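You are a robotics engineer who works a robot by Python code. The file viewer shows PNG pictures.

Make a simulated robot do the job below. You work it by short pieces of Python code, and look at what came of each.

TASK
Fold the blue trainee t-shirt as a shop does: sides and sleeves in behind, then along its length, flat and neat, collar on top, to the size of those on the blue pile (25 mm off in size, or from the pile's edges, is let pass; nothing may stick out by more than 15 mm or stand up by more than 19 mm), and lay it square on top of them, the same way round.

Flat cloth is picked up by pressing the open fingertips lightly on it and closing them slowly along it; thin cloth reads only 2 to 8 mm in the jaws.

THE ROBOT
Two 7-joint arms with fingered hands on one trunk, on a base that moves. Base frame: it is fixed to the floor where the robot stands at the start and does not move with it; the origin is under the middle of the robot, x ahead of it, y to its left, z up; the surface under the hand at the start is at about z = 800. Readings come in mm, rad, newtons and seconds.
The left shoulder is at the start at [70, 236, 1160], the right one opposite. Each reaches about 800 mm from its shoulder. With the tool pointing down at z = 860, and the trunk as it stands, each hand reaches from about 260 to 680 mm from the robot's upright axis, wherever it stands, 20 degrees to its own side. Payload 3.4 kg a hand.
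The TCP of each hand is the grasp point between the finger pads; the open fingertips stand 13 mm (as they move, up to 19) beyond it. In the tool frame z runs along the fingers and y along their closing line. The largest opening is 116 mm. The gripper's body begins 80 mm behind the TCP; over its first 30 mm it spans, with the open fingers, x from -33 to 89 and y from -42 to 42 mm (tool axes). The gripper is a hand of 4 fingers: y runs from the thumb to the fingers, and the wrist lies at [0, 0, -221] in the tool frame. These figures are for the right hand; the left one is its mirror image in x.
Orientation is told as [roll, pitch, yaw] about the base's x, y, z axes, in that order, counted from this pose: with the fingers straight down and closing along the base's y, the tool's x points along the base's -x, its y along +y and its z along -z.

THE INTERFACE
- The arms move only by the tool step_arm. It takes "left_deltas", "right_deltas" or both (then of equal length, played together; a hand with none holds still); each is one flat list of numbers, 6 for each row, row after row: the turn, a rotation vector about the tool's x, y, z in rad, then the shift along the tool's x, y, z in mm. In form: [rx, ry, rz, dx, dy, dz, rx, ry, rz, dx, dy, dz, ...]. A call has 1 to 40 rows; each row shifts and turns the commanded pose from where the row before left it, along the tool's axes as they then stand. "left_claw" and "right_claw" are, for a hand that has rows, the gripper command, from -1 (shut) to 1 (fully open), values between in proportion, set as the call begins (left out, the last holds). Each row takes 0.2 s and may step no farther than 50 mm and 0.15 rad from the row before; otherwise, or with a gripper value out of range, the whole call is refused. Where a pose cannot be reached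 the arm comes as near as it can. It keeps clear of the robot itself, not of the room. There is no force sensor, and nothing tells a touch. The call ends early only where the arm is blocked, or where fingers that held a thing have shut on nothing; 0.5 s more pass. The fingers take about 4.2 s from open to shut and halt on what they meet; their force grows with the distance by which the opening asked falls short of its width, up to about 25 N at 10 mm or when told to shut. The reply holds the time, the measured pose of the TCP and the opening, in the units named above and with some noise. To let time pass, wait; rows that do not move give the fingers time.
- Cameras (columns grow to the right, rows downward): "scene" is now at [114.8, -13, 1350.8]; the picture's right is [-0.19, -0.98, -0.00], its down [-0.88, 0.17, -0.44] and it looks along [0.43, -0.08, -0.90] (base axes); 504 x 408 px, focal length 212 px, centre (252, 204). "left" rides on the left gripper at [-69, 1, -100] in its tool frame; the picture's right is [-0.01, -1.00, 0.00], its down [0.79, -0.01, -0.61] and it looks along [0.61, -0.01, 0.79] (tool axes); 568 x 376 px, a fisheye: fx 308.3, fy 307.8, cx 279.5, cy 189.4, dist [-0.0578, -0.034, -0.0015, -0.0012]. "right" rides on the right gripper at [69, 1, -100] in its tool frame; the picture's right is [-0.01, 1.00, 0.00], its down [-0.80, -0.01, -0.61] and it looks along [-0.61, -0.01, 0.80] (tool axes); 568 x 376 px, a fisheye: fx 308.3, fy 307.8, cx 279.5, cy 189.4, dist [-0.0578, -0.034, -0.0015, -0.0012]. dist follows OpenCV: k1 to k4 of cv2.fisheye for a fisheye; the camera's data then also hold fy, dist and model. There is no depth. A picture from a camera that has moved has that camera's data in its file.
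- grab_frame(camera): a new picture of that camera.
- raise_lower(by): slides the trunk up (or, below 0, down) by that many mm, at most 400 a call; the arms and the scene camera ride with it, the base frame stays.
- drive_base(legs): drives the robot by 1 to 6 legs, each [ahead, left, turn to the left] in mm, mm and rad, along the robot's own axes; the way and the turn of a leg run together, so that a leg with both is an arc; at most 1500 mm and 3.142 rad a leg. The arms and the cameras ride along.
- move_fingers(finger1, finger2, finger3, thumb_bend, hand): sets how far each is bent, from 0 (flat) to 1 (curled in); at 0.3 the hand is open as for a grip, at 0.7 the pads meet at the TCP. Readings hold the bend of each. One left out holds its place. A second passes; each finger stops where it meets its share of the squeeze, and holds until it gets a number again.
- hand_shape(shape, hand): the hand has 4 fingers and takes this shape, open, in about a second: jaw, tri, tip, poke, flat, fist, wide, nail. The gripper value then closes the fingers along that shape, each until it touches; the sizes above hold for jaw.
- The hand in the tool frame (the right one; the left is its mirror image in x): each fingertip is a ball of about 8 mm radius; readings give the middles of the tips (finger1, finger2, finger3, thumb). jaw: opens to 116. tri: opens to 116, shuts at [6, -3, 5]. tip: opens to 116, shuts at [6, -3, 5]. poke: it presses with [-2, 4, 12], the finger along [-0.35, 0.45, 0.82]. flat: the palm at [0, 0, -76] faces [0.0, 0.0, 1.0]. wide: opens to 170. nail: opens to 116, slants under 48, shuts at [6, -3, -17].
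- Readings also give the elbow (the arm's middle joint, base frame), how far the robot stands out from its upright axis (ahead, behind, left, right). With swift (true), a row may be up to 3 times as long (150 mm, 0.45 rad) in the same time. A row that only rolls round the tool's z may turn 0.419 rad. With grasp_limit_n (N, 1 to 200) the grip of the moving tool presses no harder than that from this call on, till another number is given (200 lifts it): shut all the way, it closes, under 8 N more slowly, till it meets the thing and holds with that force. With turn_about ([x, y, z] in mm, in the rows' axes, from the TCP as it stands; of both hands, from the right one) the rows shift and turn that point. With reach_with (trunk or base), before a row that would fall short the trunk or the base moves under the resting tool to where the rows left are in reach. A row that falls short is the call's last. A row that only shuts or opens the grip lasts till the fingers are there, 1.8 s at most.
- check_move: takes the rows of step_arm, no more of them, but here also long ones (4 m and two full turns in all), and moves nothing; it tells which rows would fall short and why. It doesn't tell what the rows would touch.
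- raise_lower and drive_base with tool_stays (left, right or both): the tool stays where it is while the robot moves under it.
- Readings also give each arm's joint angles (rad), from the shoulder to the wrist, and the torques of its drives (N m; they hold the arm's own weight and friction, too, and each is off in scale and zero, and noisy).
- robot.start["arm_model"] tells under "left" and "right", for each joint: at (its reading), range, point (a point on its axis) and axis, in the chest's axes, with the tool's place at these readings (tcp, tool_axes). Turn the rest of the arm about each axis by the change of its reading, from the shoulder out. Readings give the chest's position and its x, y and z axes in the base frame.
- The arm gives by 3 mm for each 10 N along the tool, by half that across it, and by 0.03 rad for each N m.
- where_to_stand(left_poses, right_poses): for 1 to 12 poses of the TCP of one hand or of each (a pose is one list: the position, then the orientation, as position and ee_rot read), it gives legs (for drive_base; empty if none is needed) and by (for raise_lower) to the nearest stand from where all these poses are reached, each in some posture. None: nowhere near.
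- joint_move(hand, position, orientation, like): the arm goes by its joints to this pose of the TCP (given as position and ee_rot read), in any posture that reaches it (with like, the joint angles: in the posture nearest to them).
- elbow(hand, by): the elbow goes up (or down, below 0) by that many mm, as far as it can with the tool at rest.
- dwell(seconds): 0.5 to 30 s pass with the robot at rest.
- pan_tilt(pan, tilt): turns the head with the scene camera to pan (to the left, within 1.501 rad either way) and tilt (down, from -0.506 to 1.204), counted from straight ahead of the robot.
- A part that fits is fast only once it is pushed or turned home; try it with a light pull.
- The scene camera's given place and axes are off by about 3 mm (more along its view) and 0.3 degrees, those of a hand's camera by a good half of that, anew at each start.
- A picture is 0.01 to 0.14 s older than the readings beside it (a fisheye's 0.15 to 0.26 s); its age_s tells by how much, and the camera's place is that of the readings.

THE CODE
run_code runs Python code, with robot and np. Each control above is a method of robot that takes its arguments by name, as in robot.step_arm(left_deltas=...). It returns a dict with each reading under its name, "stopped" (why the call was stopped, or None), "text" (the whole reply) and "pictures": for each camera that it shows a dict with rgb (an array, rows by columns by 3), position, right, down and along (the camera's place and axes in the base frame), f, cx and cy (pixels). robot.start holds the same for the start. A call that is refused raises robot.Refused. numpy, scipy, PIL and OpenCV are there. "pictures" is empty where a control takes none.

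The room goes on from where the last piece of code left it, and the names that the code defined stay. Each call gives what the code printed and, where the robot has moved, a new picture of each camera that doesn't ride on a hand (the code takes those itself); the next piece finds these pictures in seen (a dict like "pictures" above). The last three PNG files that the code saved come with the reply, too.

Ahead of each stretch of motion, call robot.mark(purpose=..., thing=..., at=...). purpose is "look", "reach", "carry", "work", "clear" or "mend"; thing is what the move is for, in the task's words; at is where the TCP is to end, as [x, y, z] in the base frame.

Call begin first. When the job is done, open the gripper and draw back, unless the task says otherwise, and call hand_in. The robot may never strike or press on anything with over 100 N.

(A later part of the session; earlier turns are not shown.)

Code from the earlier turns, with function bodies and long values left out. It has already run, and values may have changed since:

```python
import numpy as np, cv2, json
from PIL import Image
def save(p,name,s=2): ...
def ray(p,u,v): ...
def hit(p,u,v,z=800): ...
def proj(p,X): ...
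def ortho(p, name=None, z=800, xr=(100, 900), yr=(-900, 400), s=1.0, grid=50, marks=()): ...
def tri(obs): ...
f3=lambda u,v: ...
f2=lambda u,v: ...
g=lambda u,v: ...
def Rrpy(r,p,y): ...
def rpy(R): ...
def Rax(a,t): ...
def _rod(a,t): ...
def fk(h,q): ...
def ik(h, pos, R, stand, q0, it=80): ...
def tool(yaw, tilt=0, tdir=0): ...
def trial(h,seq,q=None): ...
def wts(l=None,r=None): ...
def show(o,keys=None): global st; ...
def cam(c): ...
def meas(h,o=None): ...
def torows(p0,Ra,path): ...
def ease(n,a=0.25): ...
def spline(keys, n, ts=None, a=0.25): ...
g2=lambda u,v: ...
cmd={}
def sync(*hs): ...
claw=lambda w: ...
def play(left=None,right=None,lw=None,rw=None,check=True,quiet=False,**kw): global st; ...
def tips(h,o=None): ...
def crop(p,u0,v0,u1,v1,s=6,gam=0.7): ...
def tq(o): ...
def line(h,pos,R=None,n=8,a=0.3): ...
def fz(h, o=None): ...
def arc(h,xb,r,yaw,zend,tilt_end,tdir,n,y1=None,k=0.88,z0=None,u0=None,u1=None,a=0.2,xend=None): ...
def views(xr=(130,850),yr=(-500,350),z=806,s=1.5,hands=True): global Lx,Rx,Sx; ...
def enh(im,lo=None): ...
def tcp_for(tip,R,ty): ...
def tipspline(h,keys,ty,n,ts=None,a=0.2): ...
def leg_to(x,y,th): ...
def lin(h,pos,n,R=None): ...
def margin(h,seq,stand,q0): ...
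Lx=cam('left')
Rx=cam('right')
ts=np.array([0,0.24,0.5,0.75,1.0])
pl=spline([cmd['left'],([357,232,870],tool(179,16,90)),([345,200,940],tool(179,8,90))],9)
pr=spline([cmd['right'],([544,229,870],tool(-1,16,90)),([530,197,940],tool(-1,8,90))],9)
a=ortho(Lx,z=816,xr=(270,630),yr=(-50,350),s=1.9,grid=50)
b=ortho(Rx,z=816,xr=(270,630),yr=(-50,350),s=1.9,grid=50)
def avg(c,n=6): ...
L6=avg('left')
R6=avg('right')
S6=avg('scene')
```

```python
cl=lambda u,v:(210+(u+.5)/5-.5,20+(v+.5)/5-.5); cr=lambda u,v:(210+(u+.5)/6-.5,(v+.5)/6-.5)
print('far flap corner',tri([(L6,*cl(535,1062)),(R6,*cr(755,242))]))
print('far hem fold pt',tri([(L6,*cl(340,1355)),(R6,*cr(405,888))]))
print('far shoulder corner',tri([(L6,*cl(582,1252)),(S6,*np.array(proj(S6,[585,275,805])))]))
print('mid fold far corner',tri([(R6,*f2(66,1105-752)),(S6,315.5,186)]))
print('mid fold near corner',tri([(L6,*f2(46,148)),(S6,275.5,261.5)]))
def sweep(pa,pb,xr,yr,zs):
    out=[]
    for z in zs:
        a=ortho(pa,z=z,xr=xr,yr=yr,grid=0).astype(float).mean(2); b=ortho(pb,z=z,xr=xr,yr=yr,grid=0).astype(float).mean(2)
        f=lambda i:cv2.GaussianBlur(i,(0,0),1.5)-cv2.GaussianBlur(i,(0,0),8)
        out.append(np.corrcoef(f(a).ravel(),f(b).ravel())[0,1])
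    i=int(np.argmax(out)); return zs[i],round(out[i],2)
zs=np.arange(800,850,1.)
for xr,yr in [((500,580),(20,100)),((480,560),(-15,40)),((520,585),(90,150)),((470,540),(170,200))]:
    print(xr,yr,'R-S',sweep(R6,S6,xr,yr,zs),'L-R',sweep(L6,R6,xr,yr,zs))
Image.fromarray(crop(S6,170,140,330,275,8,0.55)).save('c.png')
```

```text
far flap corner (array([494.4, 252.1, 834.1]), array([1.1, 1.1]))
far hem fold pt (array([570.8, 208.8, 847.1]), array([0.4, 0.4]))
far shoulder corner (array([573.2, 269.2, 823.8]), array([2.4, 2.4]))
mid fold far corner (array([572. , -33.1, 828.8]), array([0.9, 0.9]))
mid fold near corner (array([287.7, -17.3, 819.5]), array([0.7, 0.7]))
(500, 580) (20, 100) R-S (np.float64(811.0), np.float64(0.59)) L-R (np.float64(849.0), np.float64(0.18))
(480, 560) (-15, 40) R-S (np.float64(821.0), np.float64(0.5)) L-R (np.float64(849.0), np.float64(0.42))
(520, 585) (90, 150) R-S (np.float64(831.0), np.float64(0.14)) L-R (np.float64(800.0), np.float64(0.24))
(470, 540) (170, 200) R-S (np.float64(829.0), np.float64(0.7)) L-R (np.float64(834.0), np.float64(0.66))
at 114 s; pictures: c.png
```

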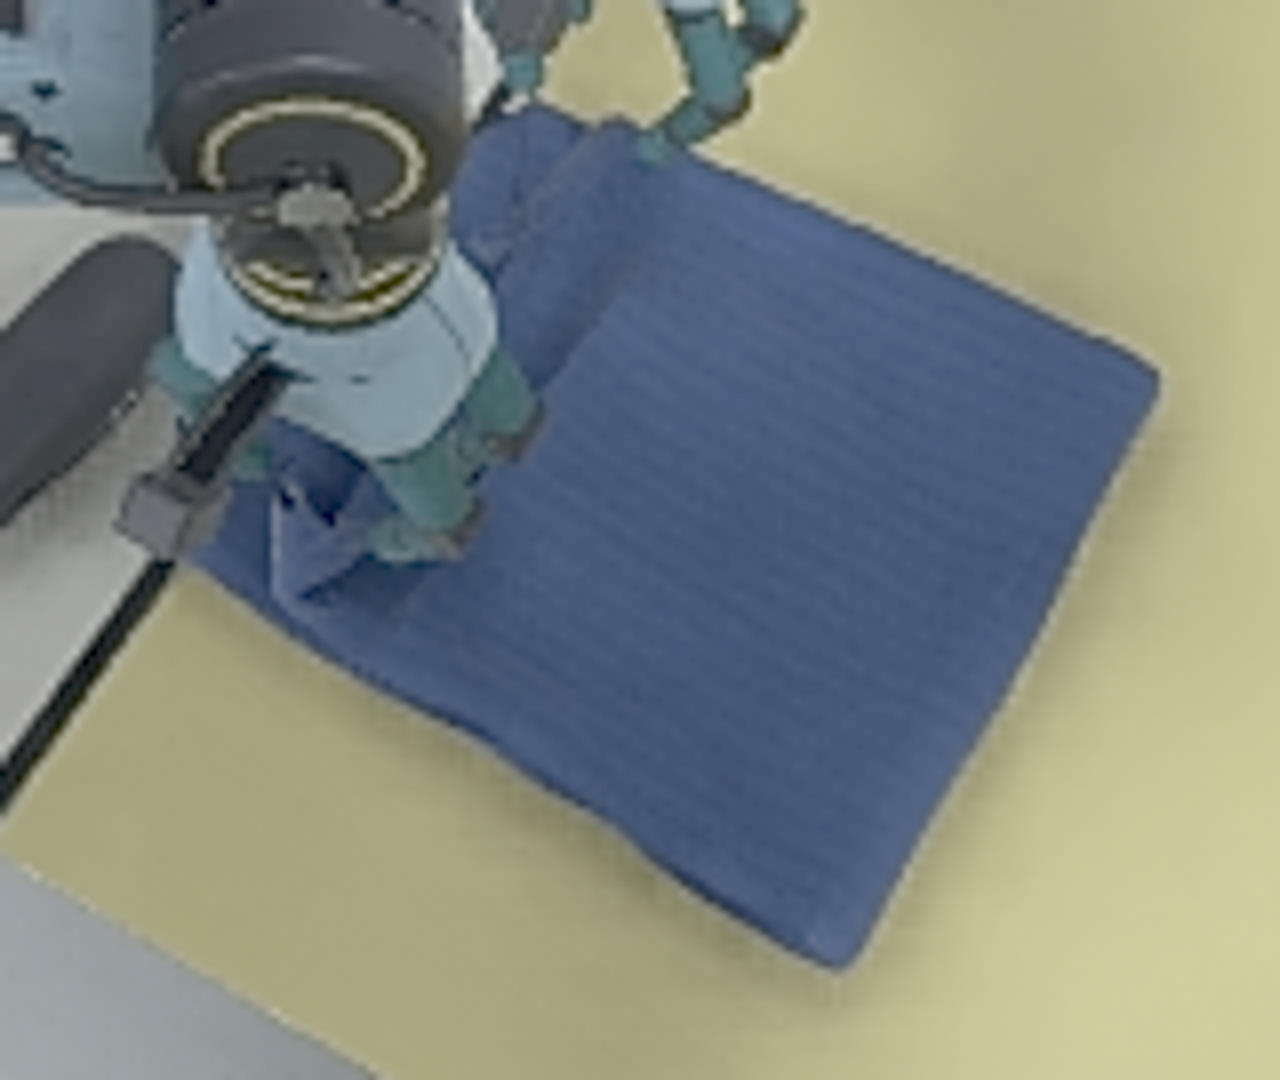

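```python
def spread_pose(x,ypin,s,zp,zs,yaw,dirdeg=90):
    # pin pair centre at (x,ypin,zp); sweep pair 2s away toward dirdeg at height zs
    t=np.arcsin((zs-zp)/(2*s)); d=np.array([np.cos(np.radians(dirdeg)),np.sin(np.radians(dirdeg)),0])
    R=tool(yaw,np.degrees(t),dirdeg); mid=np.array([x,ypin,zp])+s*(d*np.cos(t)+np.array([0,0,np.sin(t)]))
    return mid-5*R[:,2],R
robot.mark(purpose='mend',thing='turned-back hem of the t-shirt',at=[360,176,836])
sync()
a0=spread_pose(360,164,14.5,826,837,179); b0=spread_pose(540,161,14.5,826,837,-1)
pl=spline([cmd['left'],(a0[0]+[0,0,35],a0[1]),a0],11); pr=spline([cmd['right'],(b0[0]+[0,0,35],b0[1]),b0],11)
o=play(pl,pr,lw=13,rw=13); tq(o)
Lx=avg('left',3); Rx=avg('right',3)
Image.fromarray(np.vstack([crop(Lx,0,0,568,376,2,0.6),crop(Rx,0,0,568,376,2,0.6)])).save('c.png')
```

```text
t 117.5 stopped None base [51.8, -64.3, 0.481] chest [55.3, -61.2, 1248.5]
  left [360.2, 174.9, 835.9] [-0.386, -0.009, 3.126] w 13.3 q [1.23, 0.26, -1.89, 1.74, -2.15, 1.6, 2.7] el [210.0, 335.0, 1150.0]
  right [539.6, 172.4, 836.3] [0.382, 0.007, -0.017] w 13.1 q [1.18, 0.36, -1.66, 1.27, 1.34, -0.87, -0.14] el [473.0, -191.0, 1146.0]
   left tq [11.05, -0.45, 4.86, 0.97, -0.12, 0.43, -0.05] tips [[-19.4, 14.6, 5.5], [19.4, 13.2, 4.7], [18.8, -13.4, 5.3], [-18.8, -13.8, 4.3]] bend [0.66, 0.66, 0.66, 0.65]
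   right tq [13.79, -0.59, 5.77, 1.24, 0.06, 0.26, 0.04] tips [[19.7, 14.5, 5.5], [-18.7, 13.6, 5.3], [-19.0, -14.0, 5.8], [18.6, -15.5, 5.8]] bend [0.66, 0.66, 0.66, 0.65]
at 117 s; pictures: scene, c.png
```

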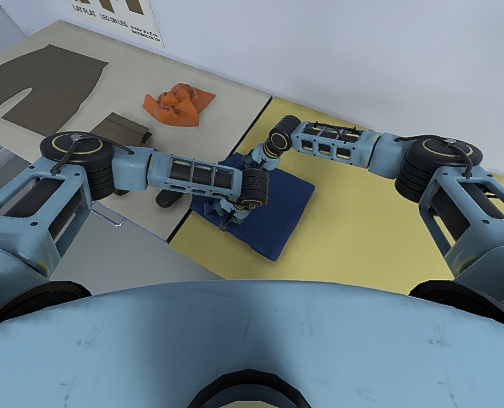

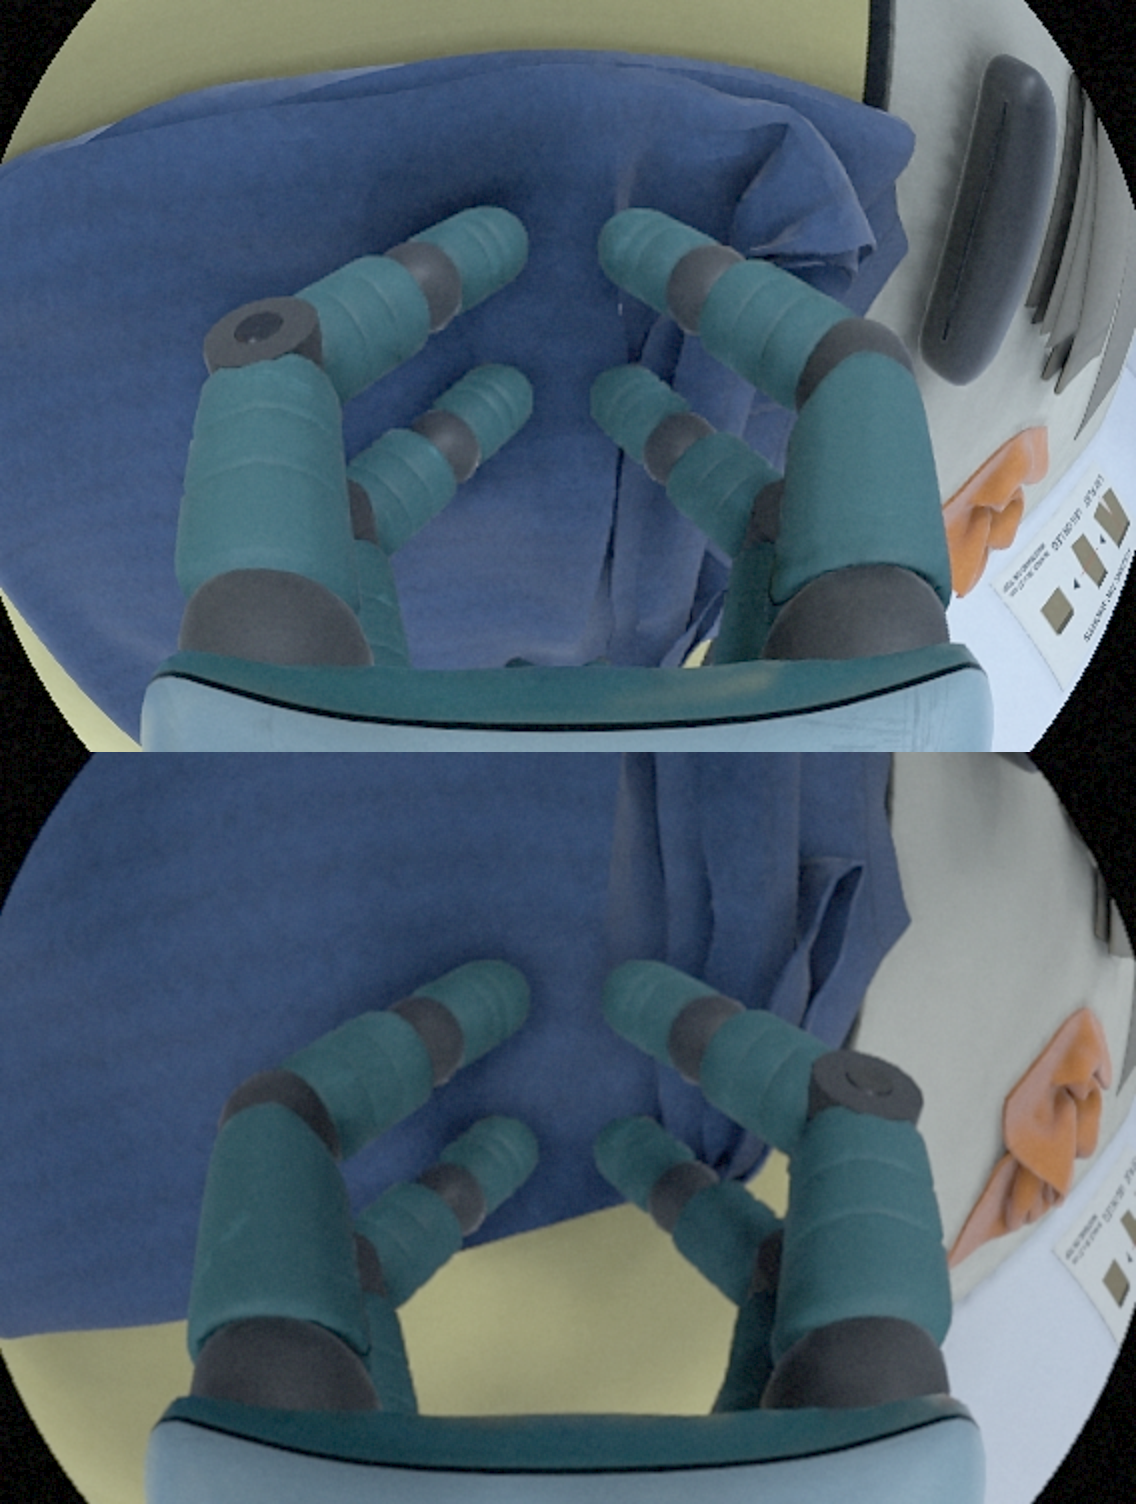

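```python
def spread_path(x,y0,y1,s0,s1,zp0,zp1,zs0,zs1,yaw,dirdeg=90,x1=None):
    T=(s1-s0)/13.8; n=int(np.ceil(T/0.2)); out=[]; x1=x if x1 is None else x1
    for i in range(n):
        u=(i+1)/n; s=s0+(s1-s0)*u; w=min(1,u*3)
        out.append(spread_pose(x+(x1-x)*u,y0+(y1-y0)*u,s,zp0+(zp1-zp0)*w,zs0+(zs1-zs0)*w,yaw,dirdeg))
    return out
pl=spread_path(360,164,124,14.5,42,826,821,837,833,179); pr=spread_path(540,161,127,14.5,42,826,821,837,833,-1)
o=play(pl,pr,lw=68,rw=68); tq(o)
Lx=avg('left',3); Rx=avg('right',3); Sx=avg('scene',3)
Image.fromarray(np.vstack([crop(Lx,0,0,568,376,2,0.6),crop(Rx,0,0,568,376,2,0.6)])).save('c.png')
im=ortho(Sx,z=820,xr=(200,700),yr=(-200,380),s=2); Image.fromarray((255*(im/255.)**0.7).astype(np.uint8)).save('o.png')
```

```text
t 120.0 stopped None base [51.8, -64.3, 0.481] chest [55.2, -60.8, 1249.4]
  left [359.6, 164.6, 832.3] [-0.145, -0.005, 3.124] w 68.1 q [1.22, 0.4, -1.83, 1.79, -2.07, 1.4, 2.59] el [186.0, 363.0, 1151.0]
  right [539.6, 168.3, 832.5] [0.141, 0.002, -0.017] w 38.4 q [1.23, 0.18, -1.7, 1.05, 1.39, -1.11, -0.16] el [461.0, -142.0, 1155.0]
   left tq [10.48, 0.4, 5.03, 1.21, -0.1, 0.17, 0.03] tips [[-19.0, 42.0, 5.0], [19.0, 42.5, 5.3], [19.3, -42.3, 4.8], [-18.3, -41.9, 4.6]] bend [0.46, 0.47, 0.47, 0.47]
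   right tq [14.03, -0.49, 5.39, 1.33, 0.01, 0.15, 0.02] tips [[18.7, 24.9, 3.8], [-18.9, 24.6, 3.3], [-19.4, -25.7, 3.8], [19.4, -28.4, 3.4]] bend [0.59, 0.58, 0.58, 0.56]
at 121 s; pictures: scene, c.png, o.png
```

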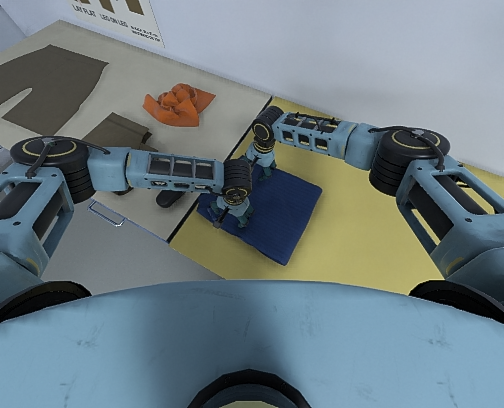

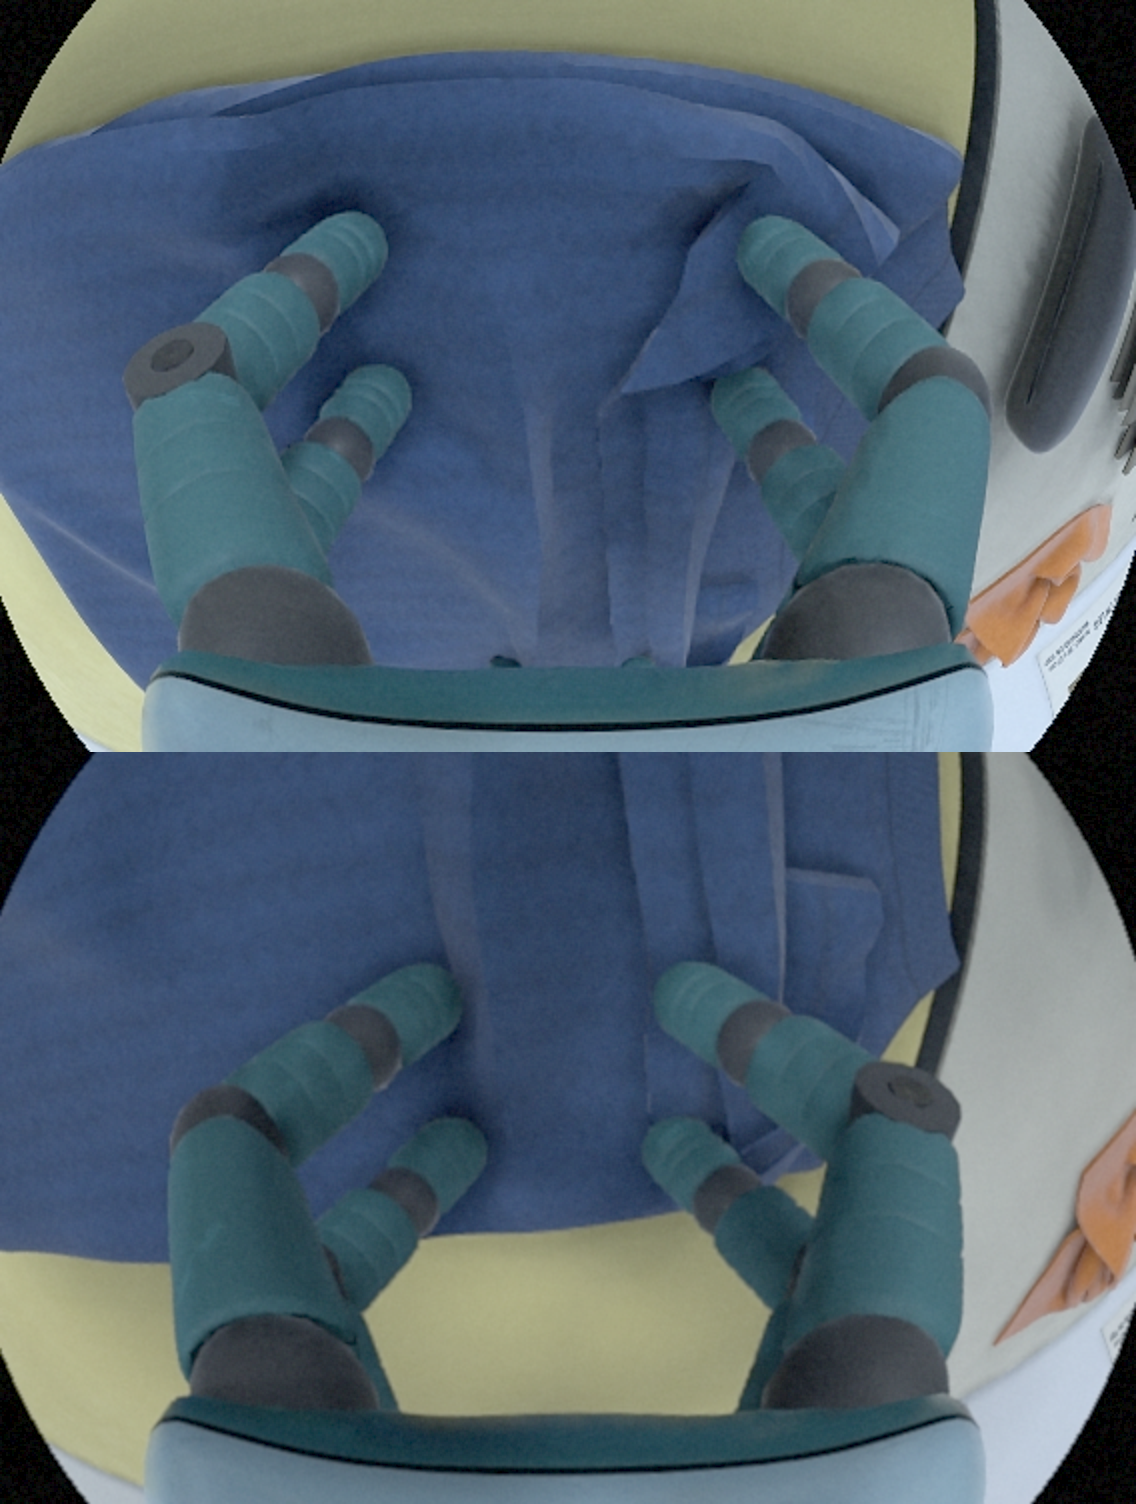

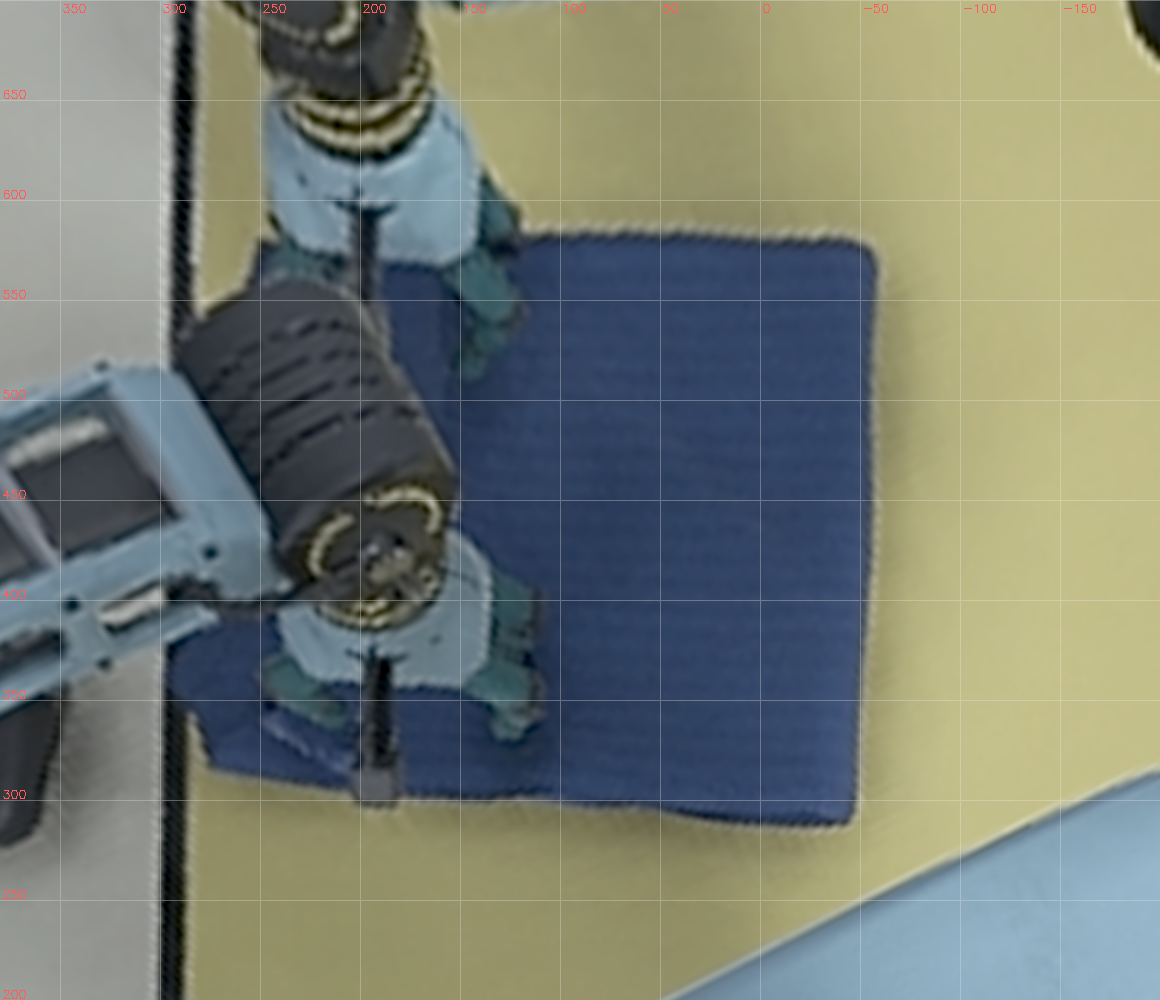

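```python
o=robot.grab_frame(camera='scene'); print(o['text'])
def two(xr,yr,z,s=3,name='h.png',grid=20):
    a=ortho(Lx,z=z,xr=xr,yr=yr,s=s,grid=grid,marks=tips('left')); b=ortho(Rx,z=z,xr=xr,yr=yr,s=s,grid=grid,marks=tips('right'))
    Image.fromarray((255*(np.hstack([a,b])/255.)**0.6).astype(np.uint8)).save(name)
two((280,620),(70,320),820)
```

```text
taken
at 121 s; pictures: h.png
```

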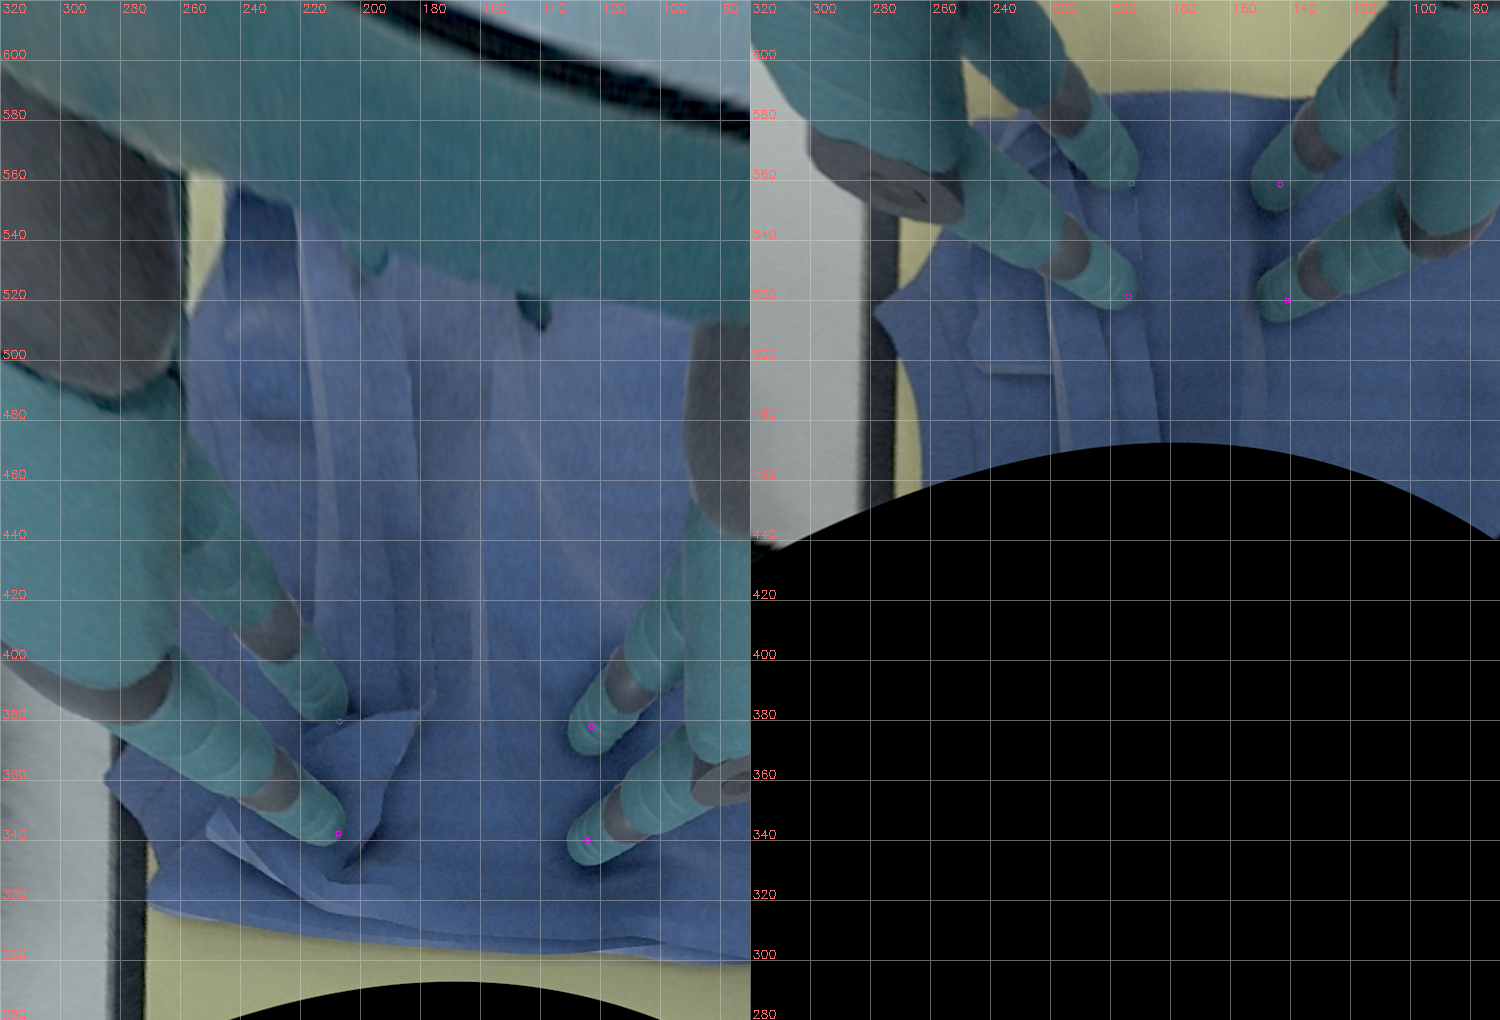

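```python
def pinpose(tip,ty,R): return (tcp_for(tip,R,ty),R)
robot.mark(purpose='mend',thing='turned-back hem of the t-shirt, far corner',at=[540,250,845])
# A: slide back with both hands, the left pin pressing home
pl=tipspline('left',[([359,79,815.5],tool(179,14,90))],42,8,a=0.3)
pr=tipspline('right',[([539,97,822.5],tool(-1,13,90))],-27,8,a=0.3)
o=play(pl,pr,rw=38); tq(o); print(np.round(tips('left')),np.round(tips('right')))
# B: right ploughs to the roll
pr=tipspline('right',[([539,125,825],tool(-1,15,90)),([539,172,825],tool(-1,18,90))],-27,11,a=0.25)
o=play(None,pr); print(np.round(tips('right')))
Lx=avg('left',3); Rx=avg('right',3); Sx=avg('scene',3)
Image.fromarray(np.vstack([crop(Lx,0,0,568,376,2,0.6),crop(Rx,0,0,568,376,2,0.6)])).save('c.png')
im=ortho(Sx,z=820,xr=(200,700),yr=(-200,380),s=2); Image.fromarray((255*(im/255.)**0.7).astype(np.uint8)).save('o.png')
```

```text
t 123.4 stopped None base [51.8, -64.2, 0.481] chest [54.8, -61.1, 1249.8]
  left [359.2, 118.4, 831.3] [-0.239, -0.01, 3.126] w 67.6 q [1.19, 0.2, -1.85, 1.71, -2.1, 1.52, 2.72] el [217.0, 318.0, 1140.0]
  right [538.6, 122.0, 833.8] [0.218, 0.003, -0.017] w 37.7 q [1.23, 0.43, -1.72, 1.36, 1.34, -1.01, -0.09] el [480.0, -207.0, 1160.0]
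   left tq [8.59, -1.65, 4.82, 0.73, -0.01, -0.11, 0.04] tips [[-19.0, 42.0, 5.0], [19.3, 40.6, 5.2], [19.3, -42.3, 4.8], [-18.3, -41.9, 4.6]] bend [0.47, 0.47, 0.46, 0.47]
   right tq [13.44, 0.13, 6.06, 0.96, 0.1, 0.0, -0.03] tips [[19.8, 26.7, 4.2], [-18.5, 26.5, 4.8], [-19.6, -26.1, 4.7], [19.1, -26.8, 5.3]] bend [0.57, 0.57, 0.57, 0.57]
[[339.  79. 817.]
 [378.  80. 816.]
 [379. 160. 836.]
 [342. 160. 837.]] [[519. 149. 836.]
 [558. 149. 835.]
 [558.  97. 824.]
 [519.  97. 823.]]
t 126.9 stopped None base [51.8, -64.3, 0.481] chest [54.9, -61.2, 1249.7]
  left [359.5, 118.1, 831.2] [-0.239, -0.01, 3.126] w 68.1 q [1.19, 0.2, -1.84, 1.71, -2.1, 1.52, 2.72] el [217.0, 318.0, 1140.0]
  right [538.7, 195.9, 837.9] [0.309, 0.004, -0.017] w 39.6 q [1.2, 0.22, -1.65, 1.09, 1.37, -0.96, -0.17] el [462.0, -151.0, 1148.0]
[[519. 223. 842.]
 [558. 222. 841.]
 [557. 171. 825.]
 [519. 171. 826.]]
at 128 s; pictures: scene, c.png, o.png
```

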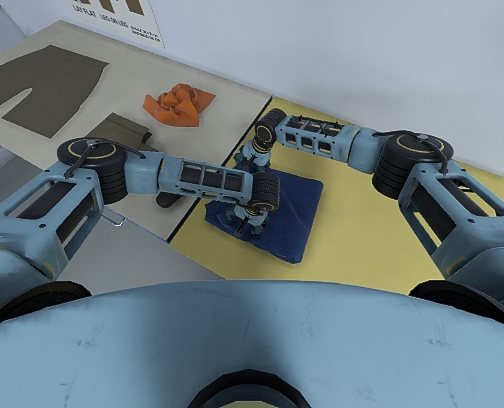

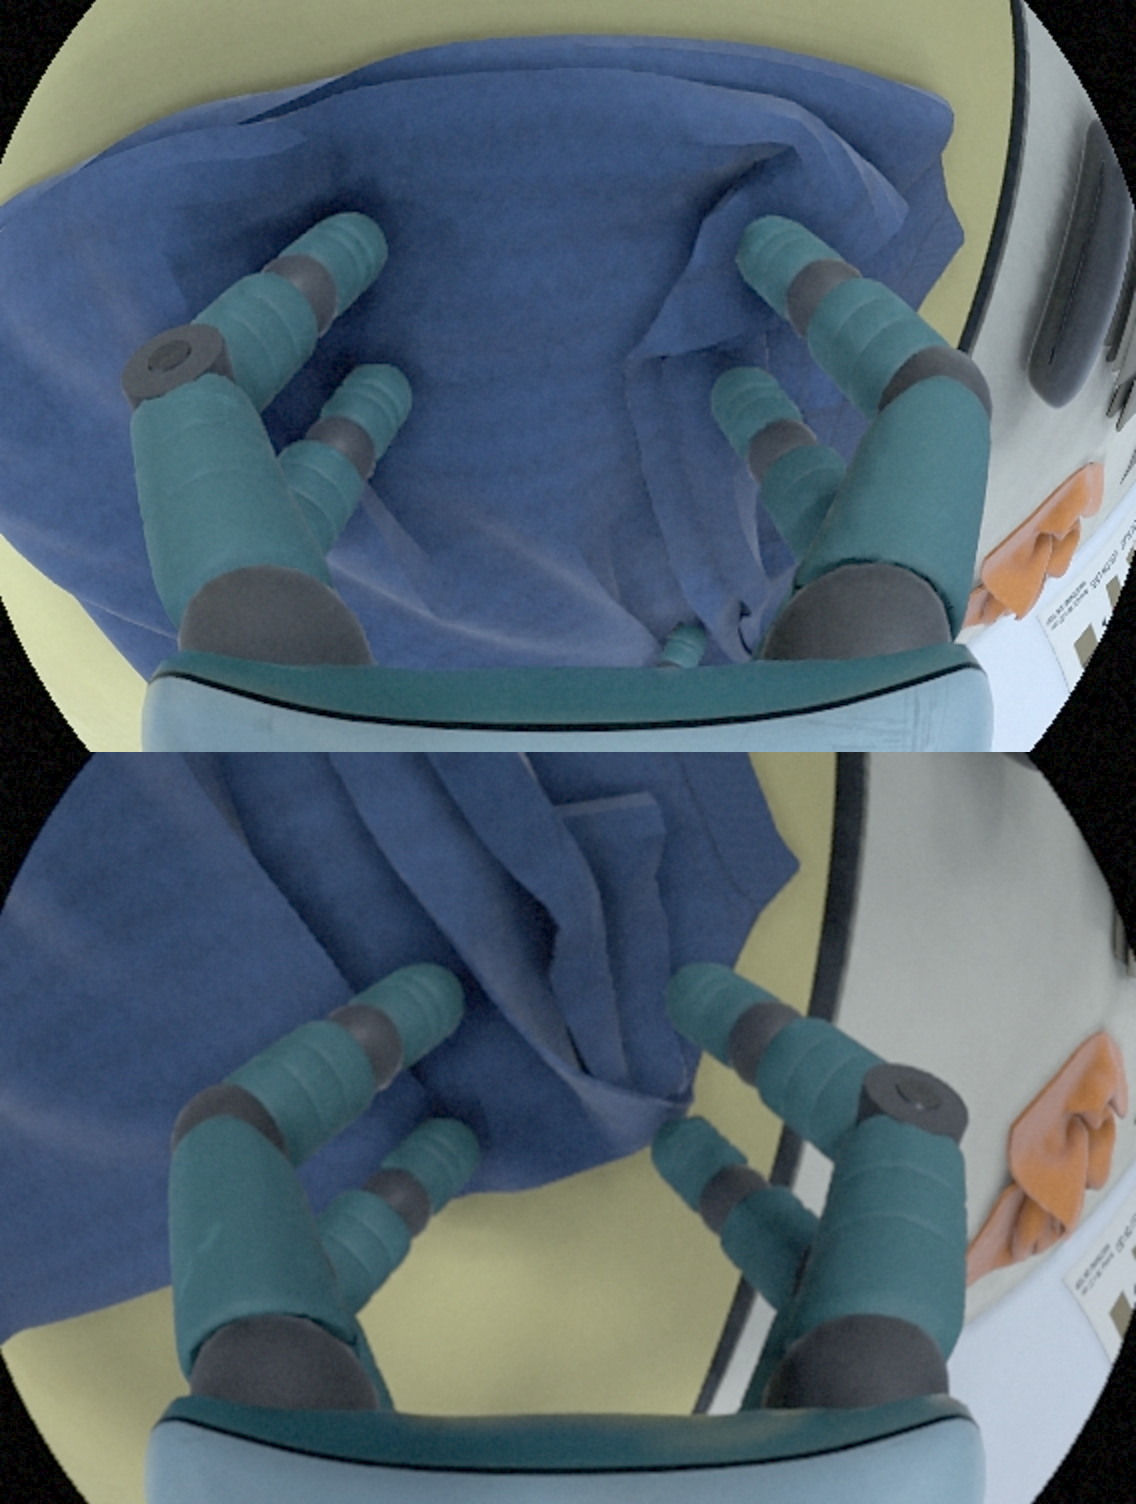

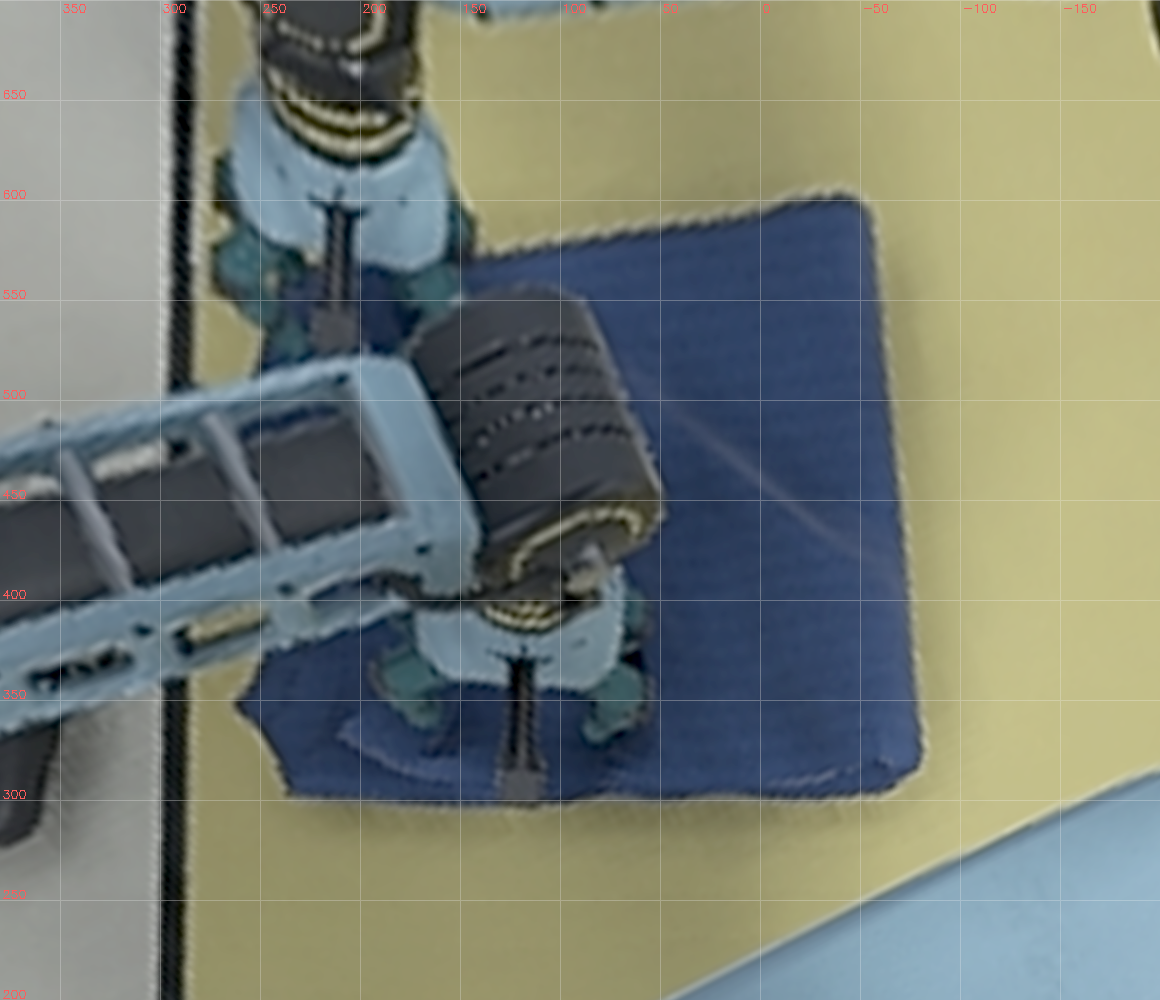

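```python
robot.mark(purpose='mend',thing='skewed top layer of the t-shirt',at=[539,150,838])
pr=tipspline('right',[([540,123,824],tool(-1,16,90))],-27,8,a=0.3)
o=play(None,pr)
pl=spline([cmd['left'],([359,118,865],tool(179,14,90)),([350,135,915],tool(179,8,90))],8)
pr=spline([cmd['right'],([540,148,868],tool(-1,15,90)),([532,140,915],tool(-1,8,90))],8)
o=play(pl,pr,lw=14,rw=14)
def look(xr=(200,700),yr=(-200,380),z=820,n=4):
    global Lx,Rx,Sx
    Lx=avg('left',n); Rx=avg('right',n); Sx=avg('scene',n)
    Image.fromarray(np.vstack([crop(Lx,0,0,568,376,2,0.6),crop(Rx,0,0,568,376,2,0.6)])).save('c.png')
    im=ortho(Sx,z=z,xr=xr,yr=yr,s=2); Image.fromarray((255*(im/255.)**0.7).astype(np.uint8)).save('o.png')
look(); two((280,620),(40,290),824)
```

```text
t 129.6 stopped None base [51.8, -64.3, 0.481] chest [55.1, -61.3, 1249.7]
  left [359.4, 117.8, 831.5] [-0.239, -0.01, 3.126] w 68.1 q [1.19, 0.2, -1.84, 1.71, -2.1, 1.52, 2.72] el [217.0, 318.0, 1140.0]
  right [540.7, 148.1, 836.4] [0.276, 0.003, -0.019] w 39.3 q [1.22, 0.38, -1.7, 1.29, 1.35, -0.97, -0.12] el [476.0, -193.0, 1156.0]
t 131.8 stopped stopped in row 5 (right hand): the held thing left the tool; the commanded pose is now the measured one base [51.8, -64.3, 0.481] chest [55.2, -61.0, 1249.6]
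  left [357.9, 119.0, 876.6] [-0.22, -0.009, 3.124] w 14.3 q [1.25, 0.25, -1.77, 1.83, -2.03, 1.6, 2.73] el [216.0, 332.0, 1159.0]
  right [538.7, 147.9, 878.8] [0.232, 0.004, -0.018] w 12.4 q [1.3, 0.39, -1.67, 1.36, 1.38, -1.09, -0.07] el [483.0, -194.0, 1176.0]
at 132 s; pictures: scene, c.png, o.png, h.png
```

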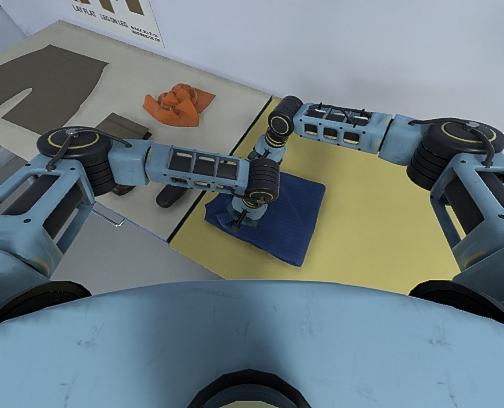

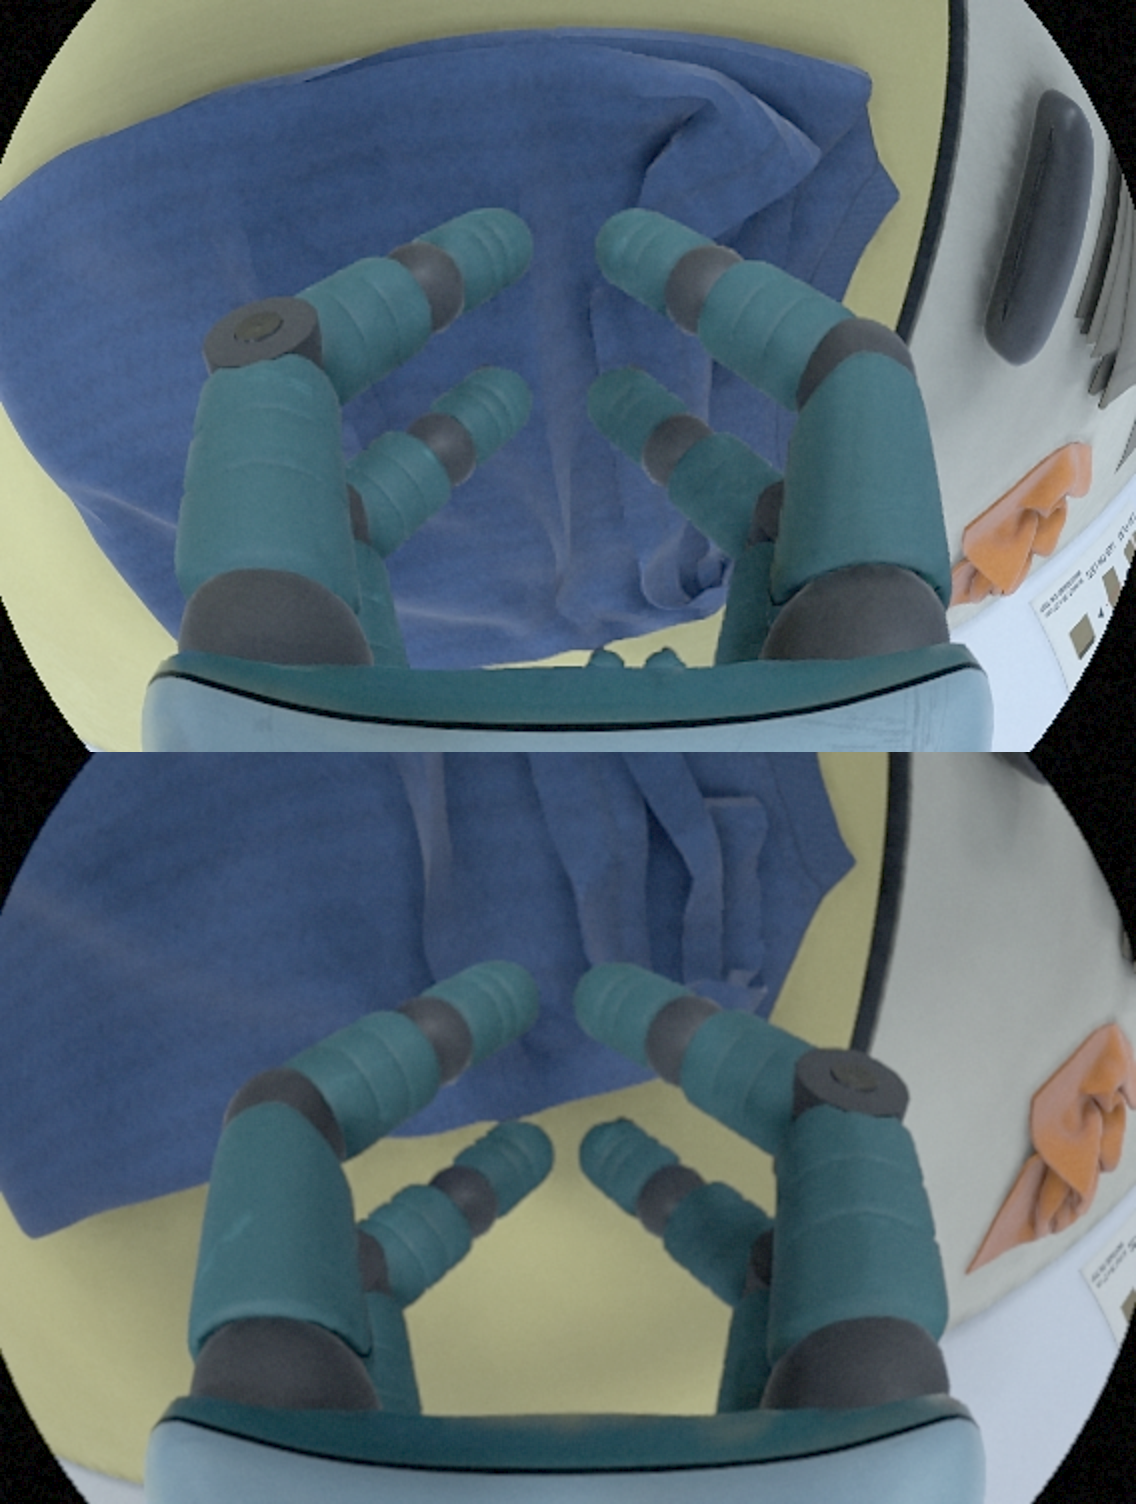

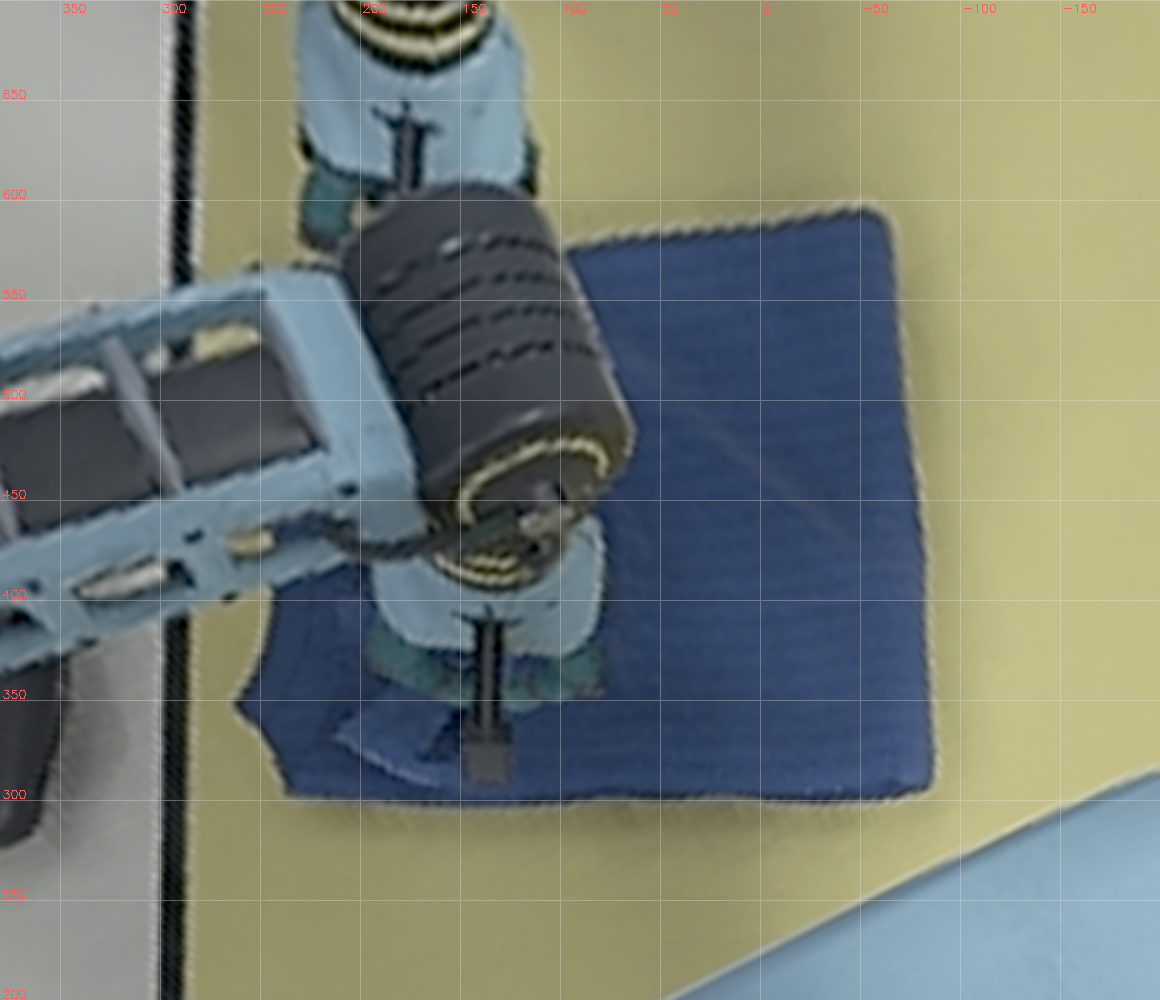

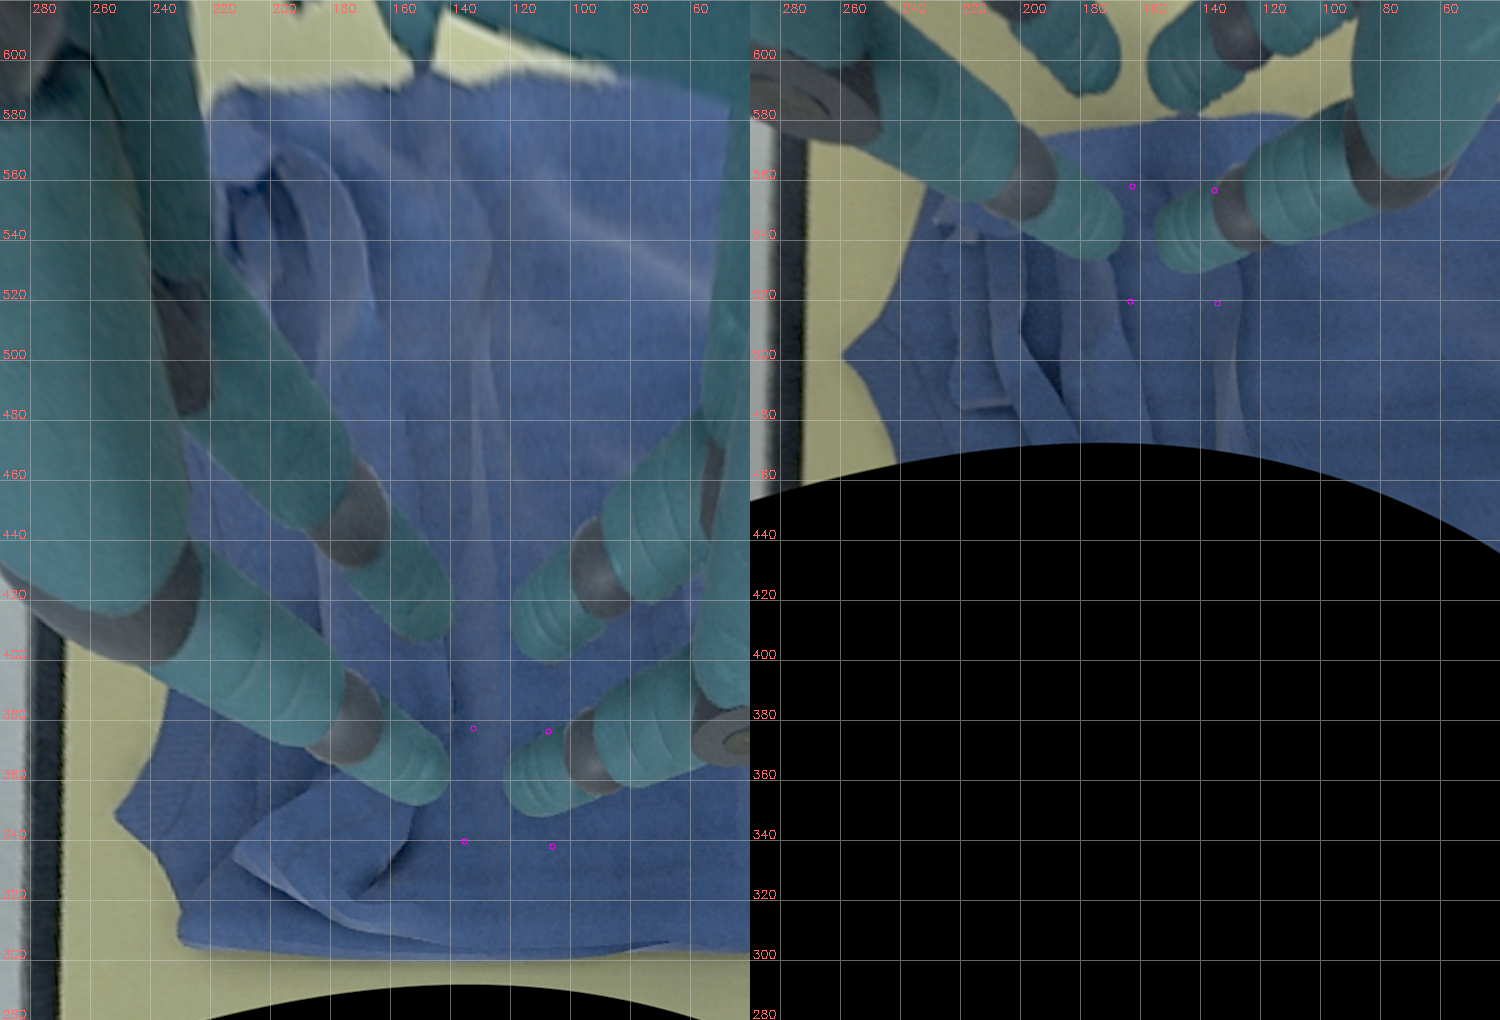

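```python
LA,RA=Lx,Rx
sync()
robot.mark(purpose='look',thing='turned-back hem of the t-shirt',at=[352,175,895])
o=play(line('left',[352,180,895],tool(182,0,90),7),line('right',[520,190,900],tool(4,4,90),7),lw=84,rw=84)
look(n=8); LB,RB=Lx,Rx
Image.fromarray(crop(LB,180,10,420,330,4,0.55)).save('c.png')
Image.fromarray(crop(RB,170,0,420,250,5,0.55)).save('d.png')
two((280,620),(60,310),824)
```

```text
t 134.2 stopped None base [51.8, -64.3, 0.481] chest [55.0, -60.3, 1249.7]
  left [351.7, 180.8, 895.1] [-0.002, 0.002, -3.105] w 84.6 q [1.25, 0.61, -1.67, 1.97, -1.93, 1.42, 2.54] el [148.0, 401.0, 1172.0]
  right [519.6, 190.5, 900.0] [0.073, -0.003, 0.072] w 85.1 q [1.35, 0.12, -1.66, 1.09, 1.44, -1.3, -0.17] el [462.0, -120.0, 1187.0]
at 134 s; pictures: scene, c.png, d.png, h.png
```

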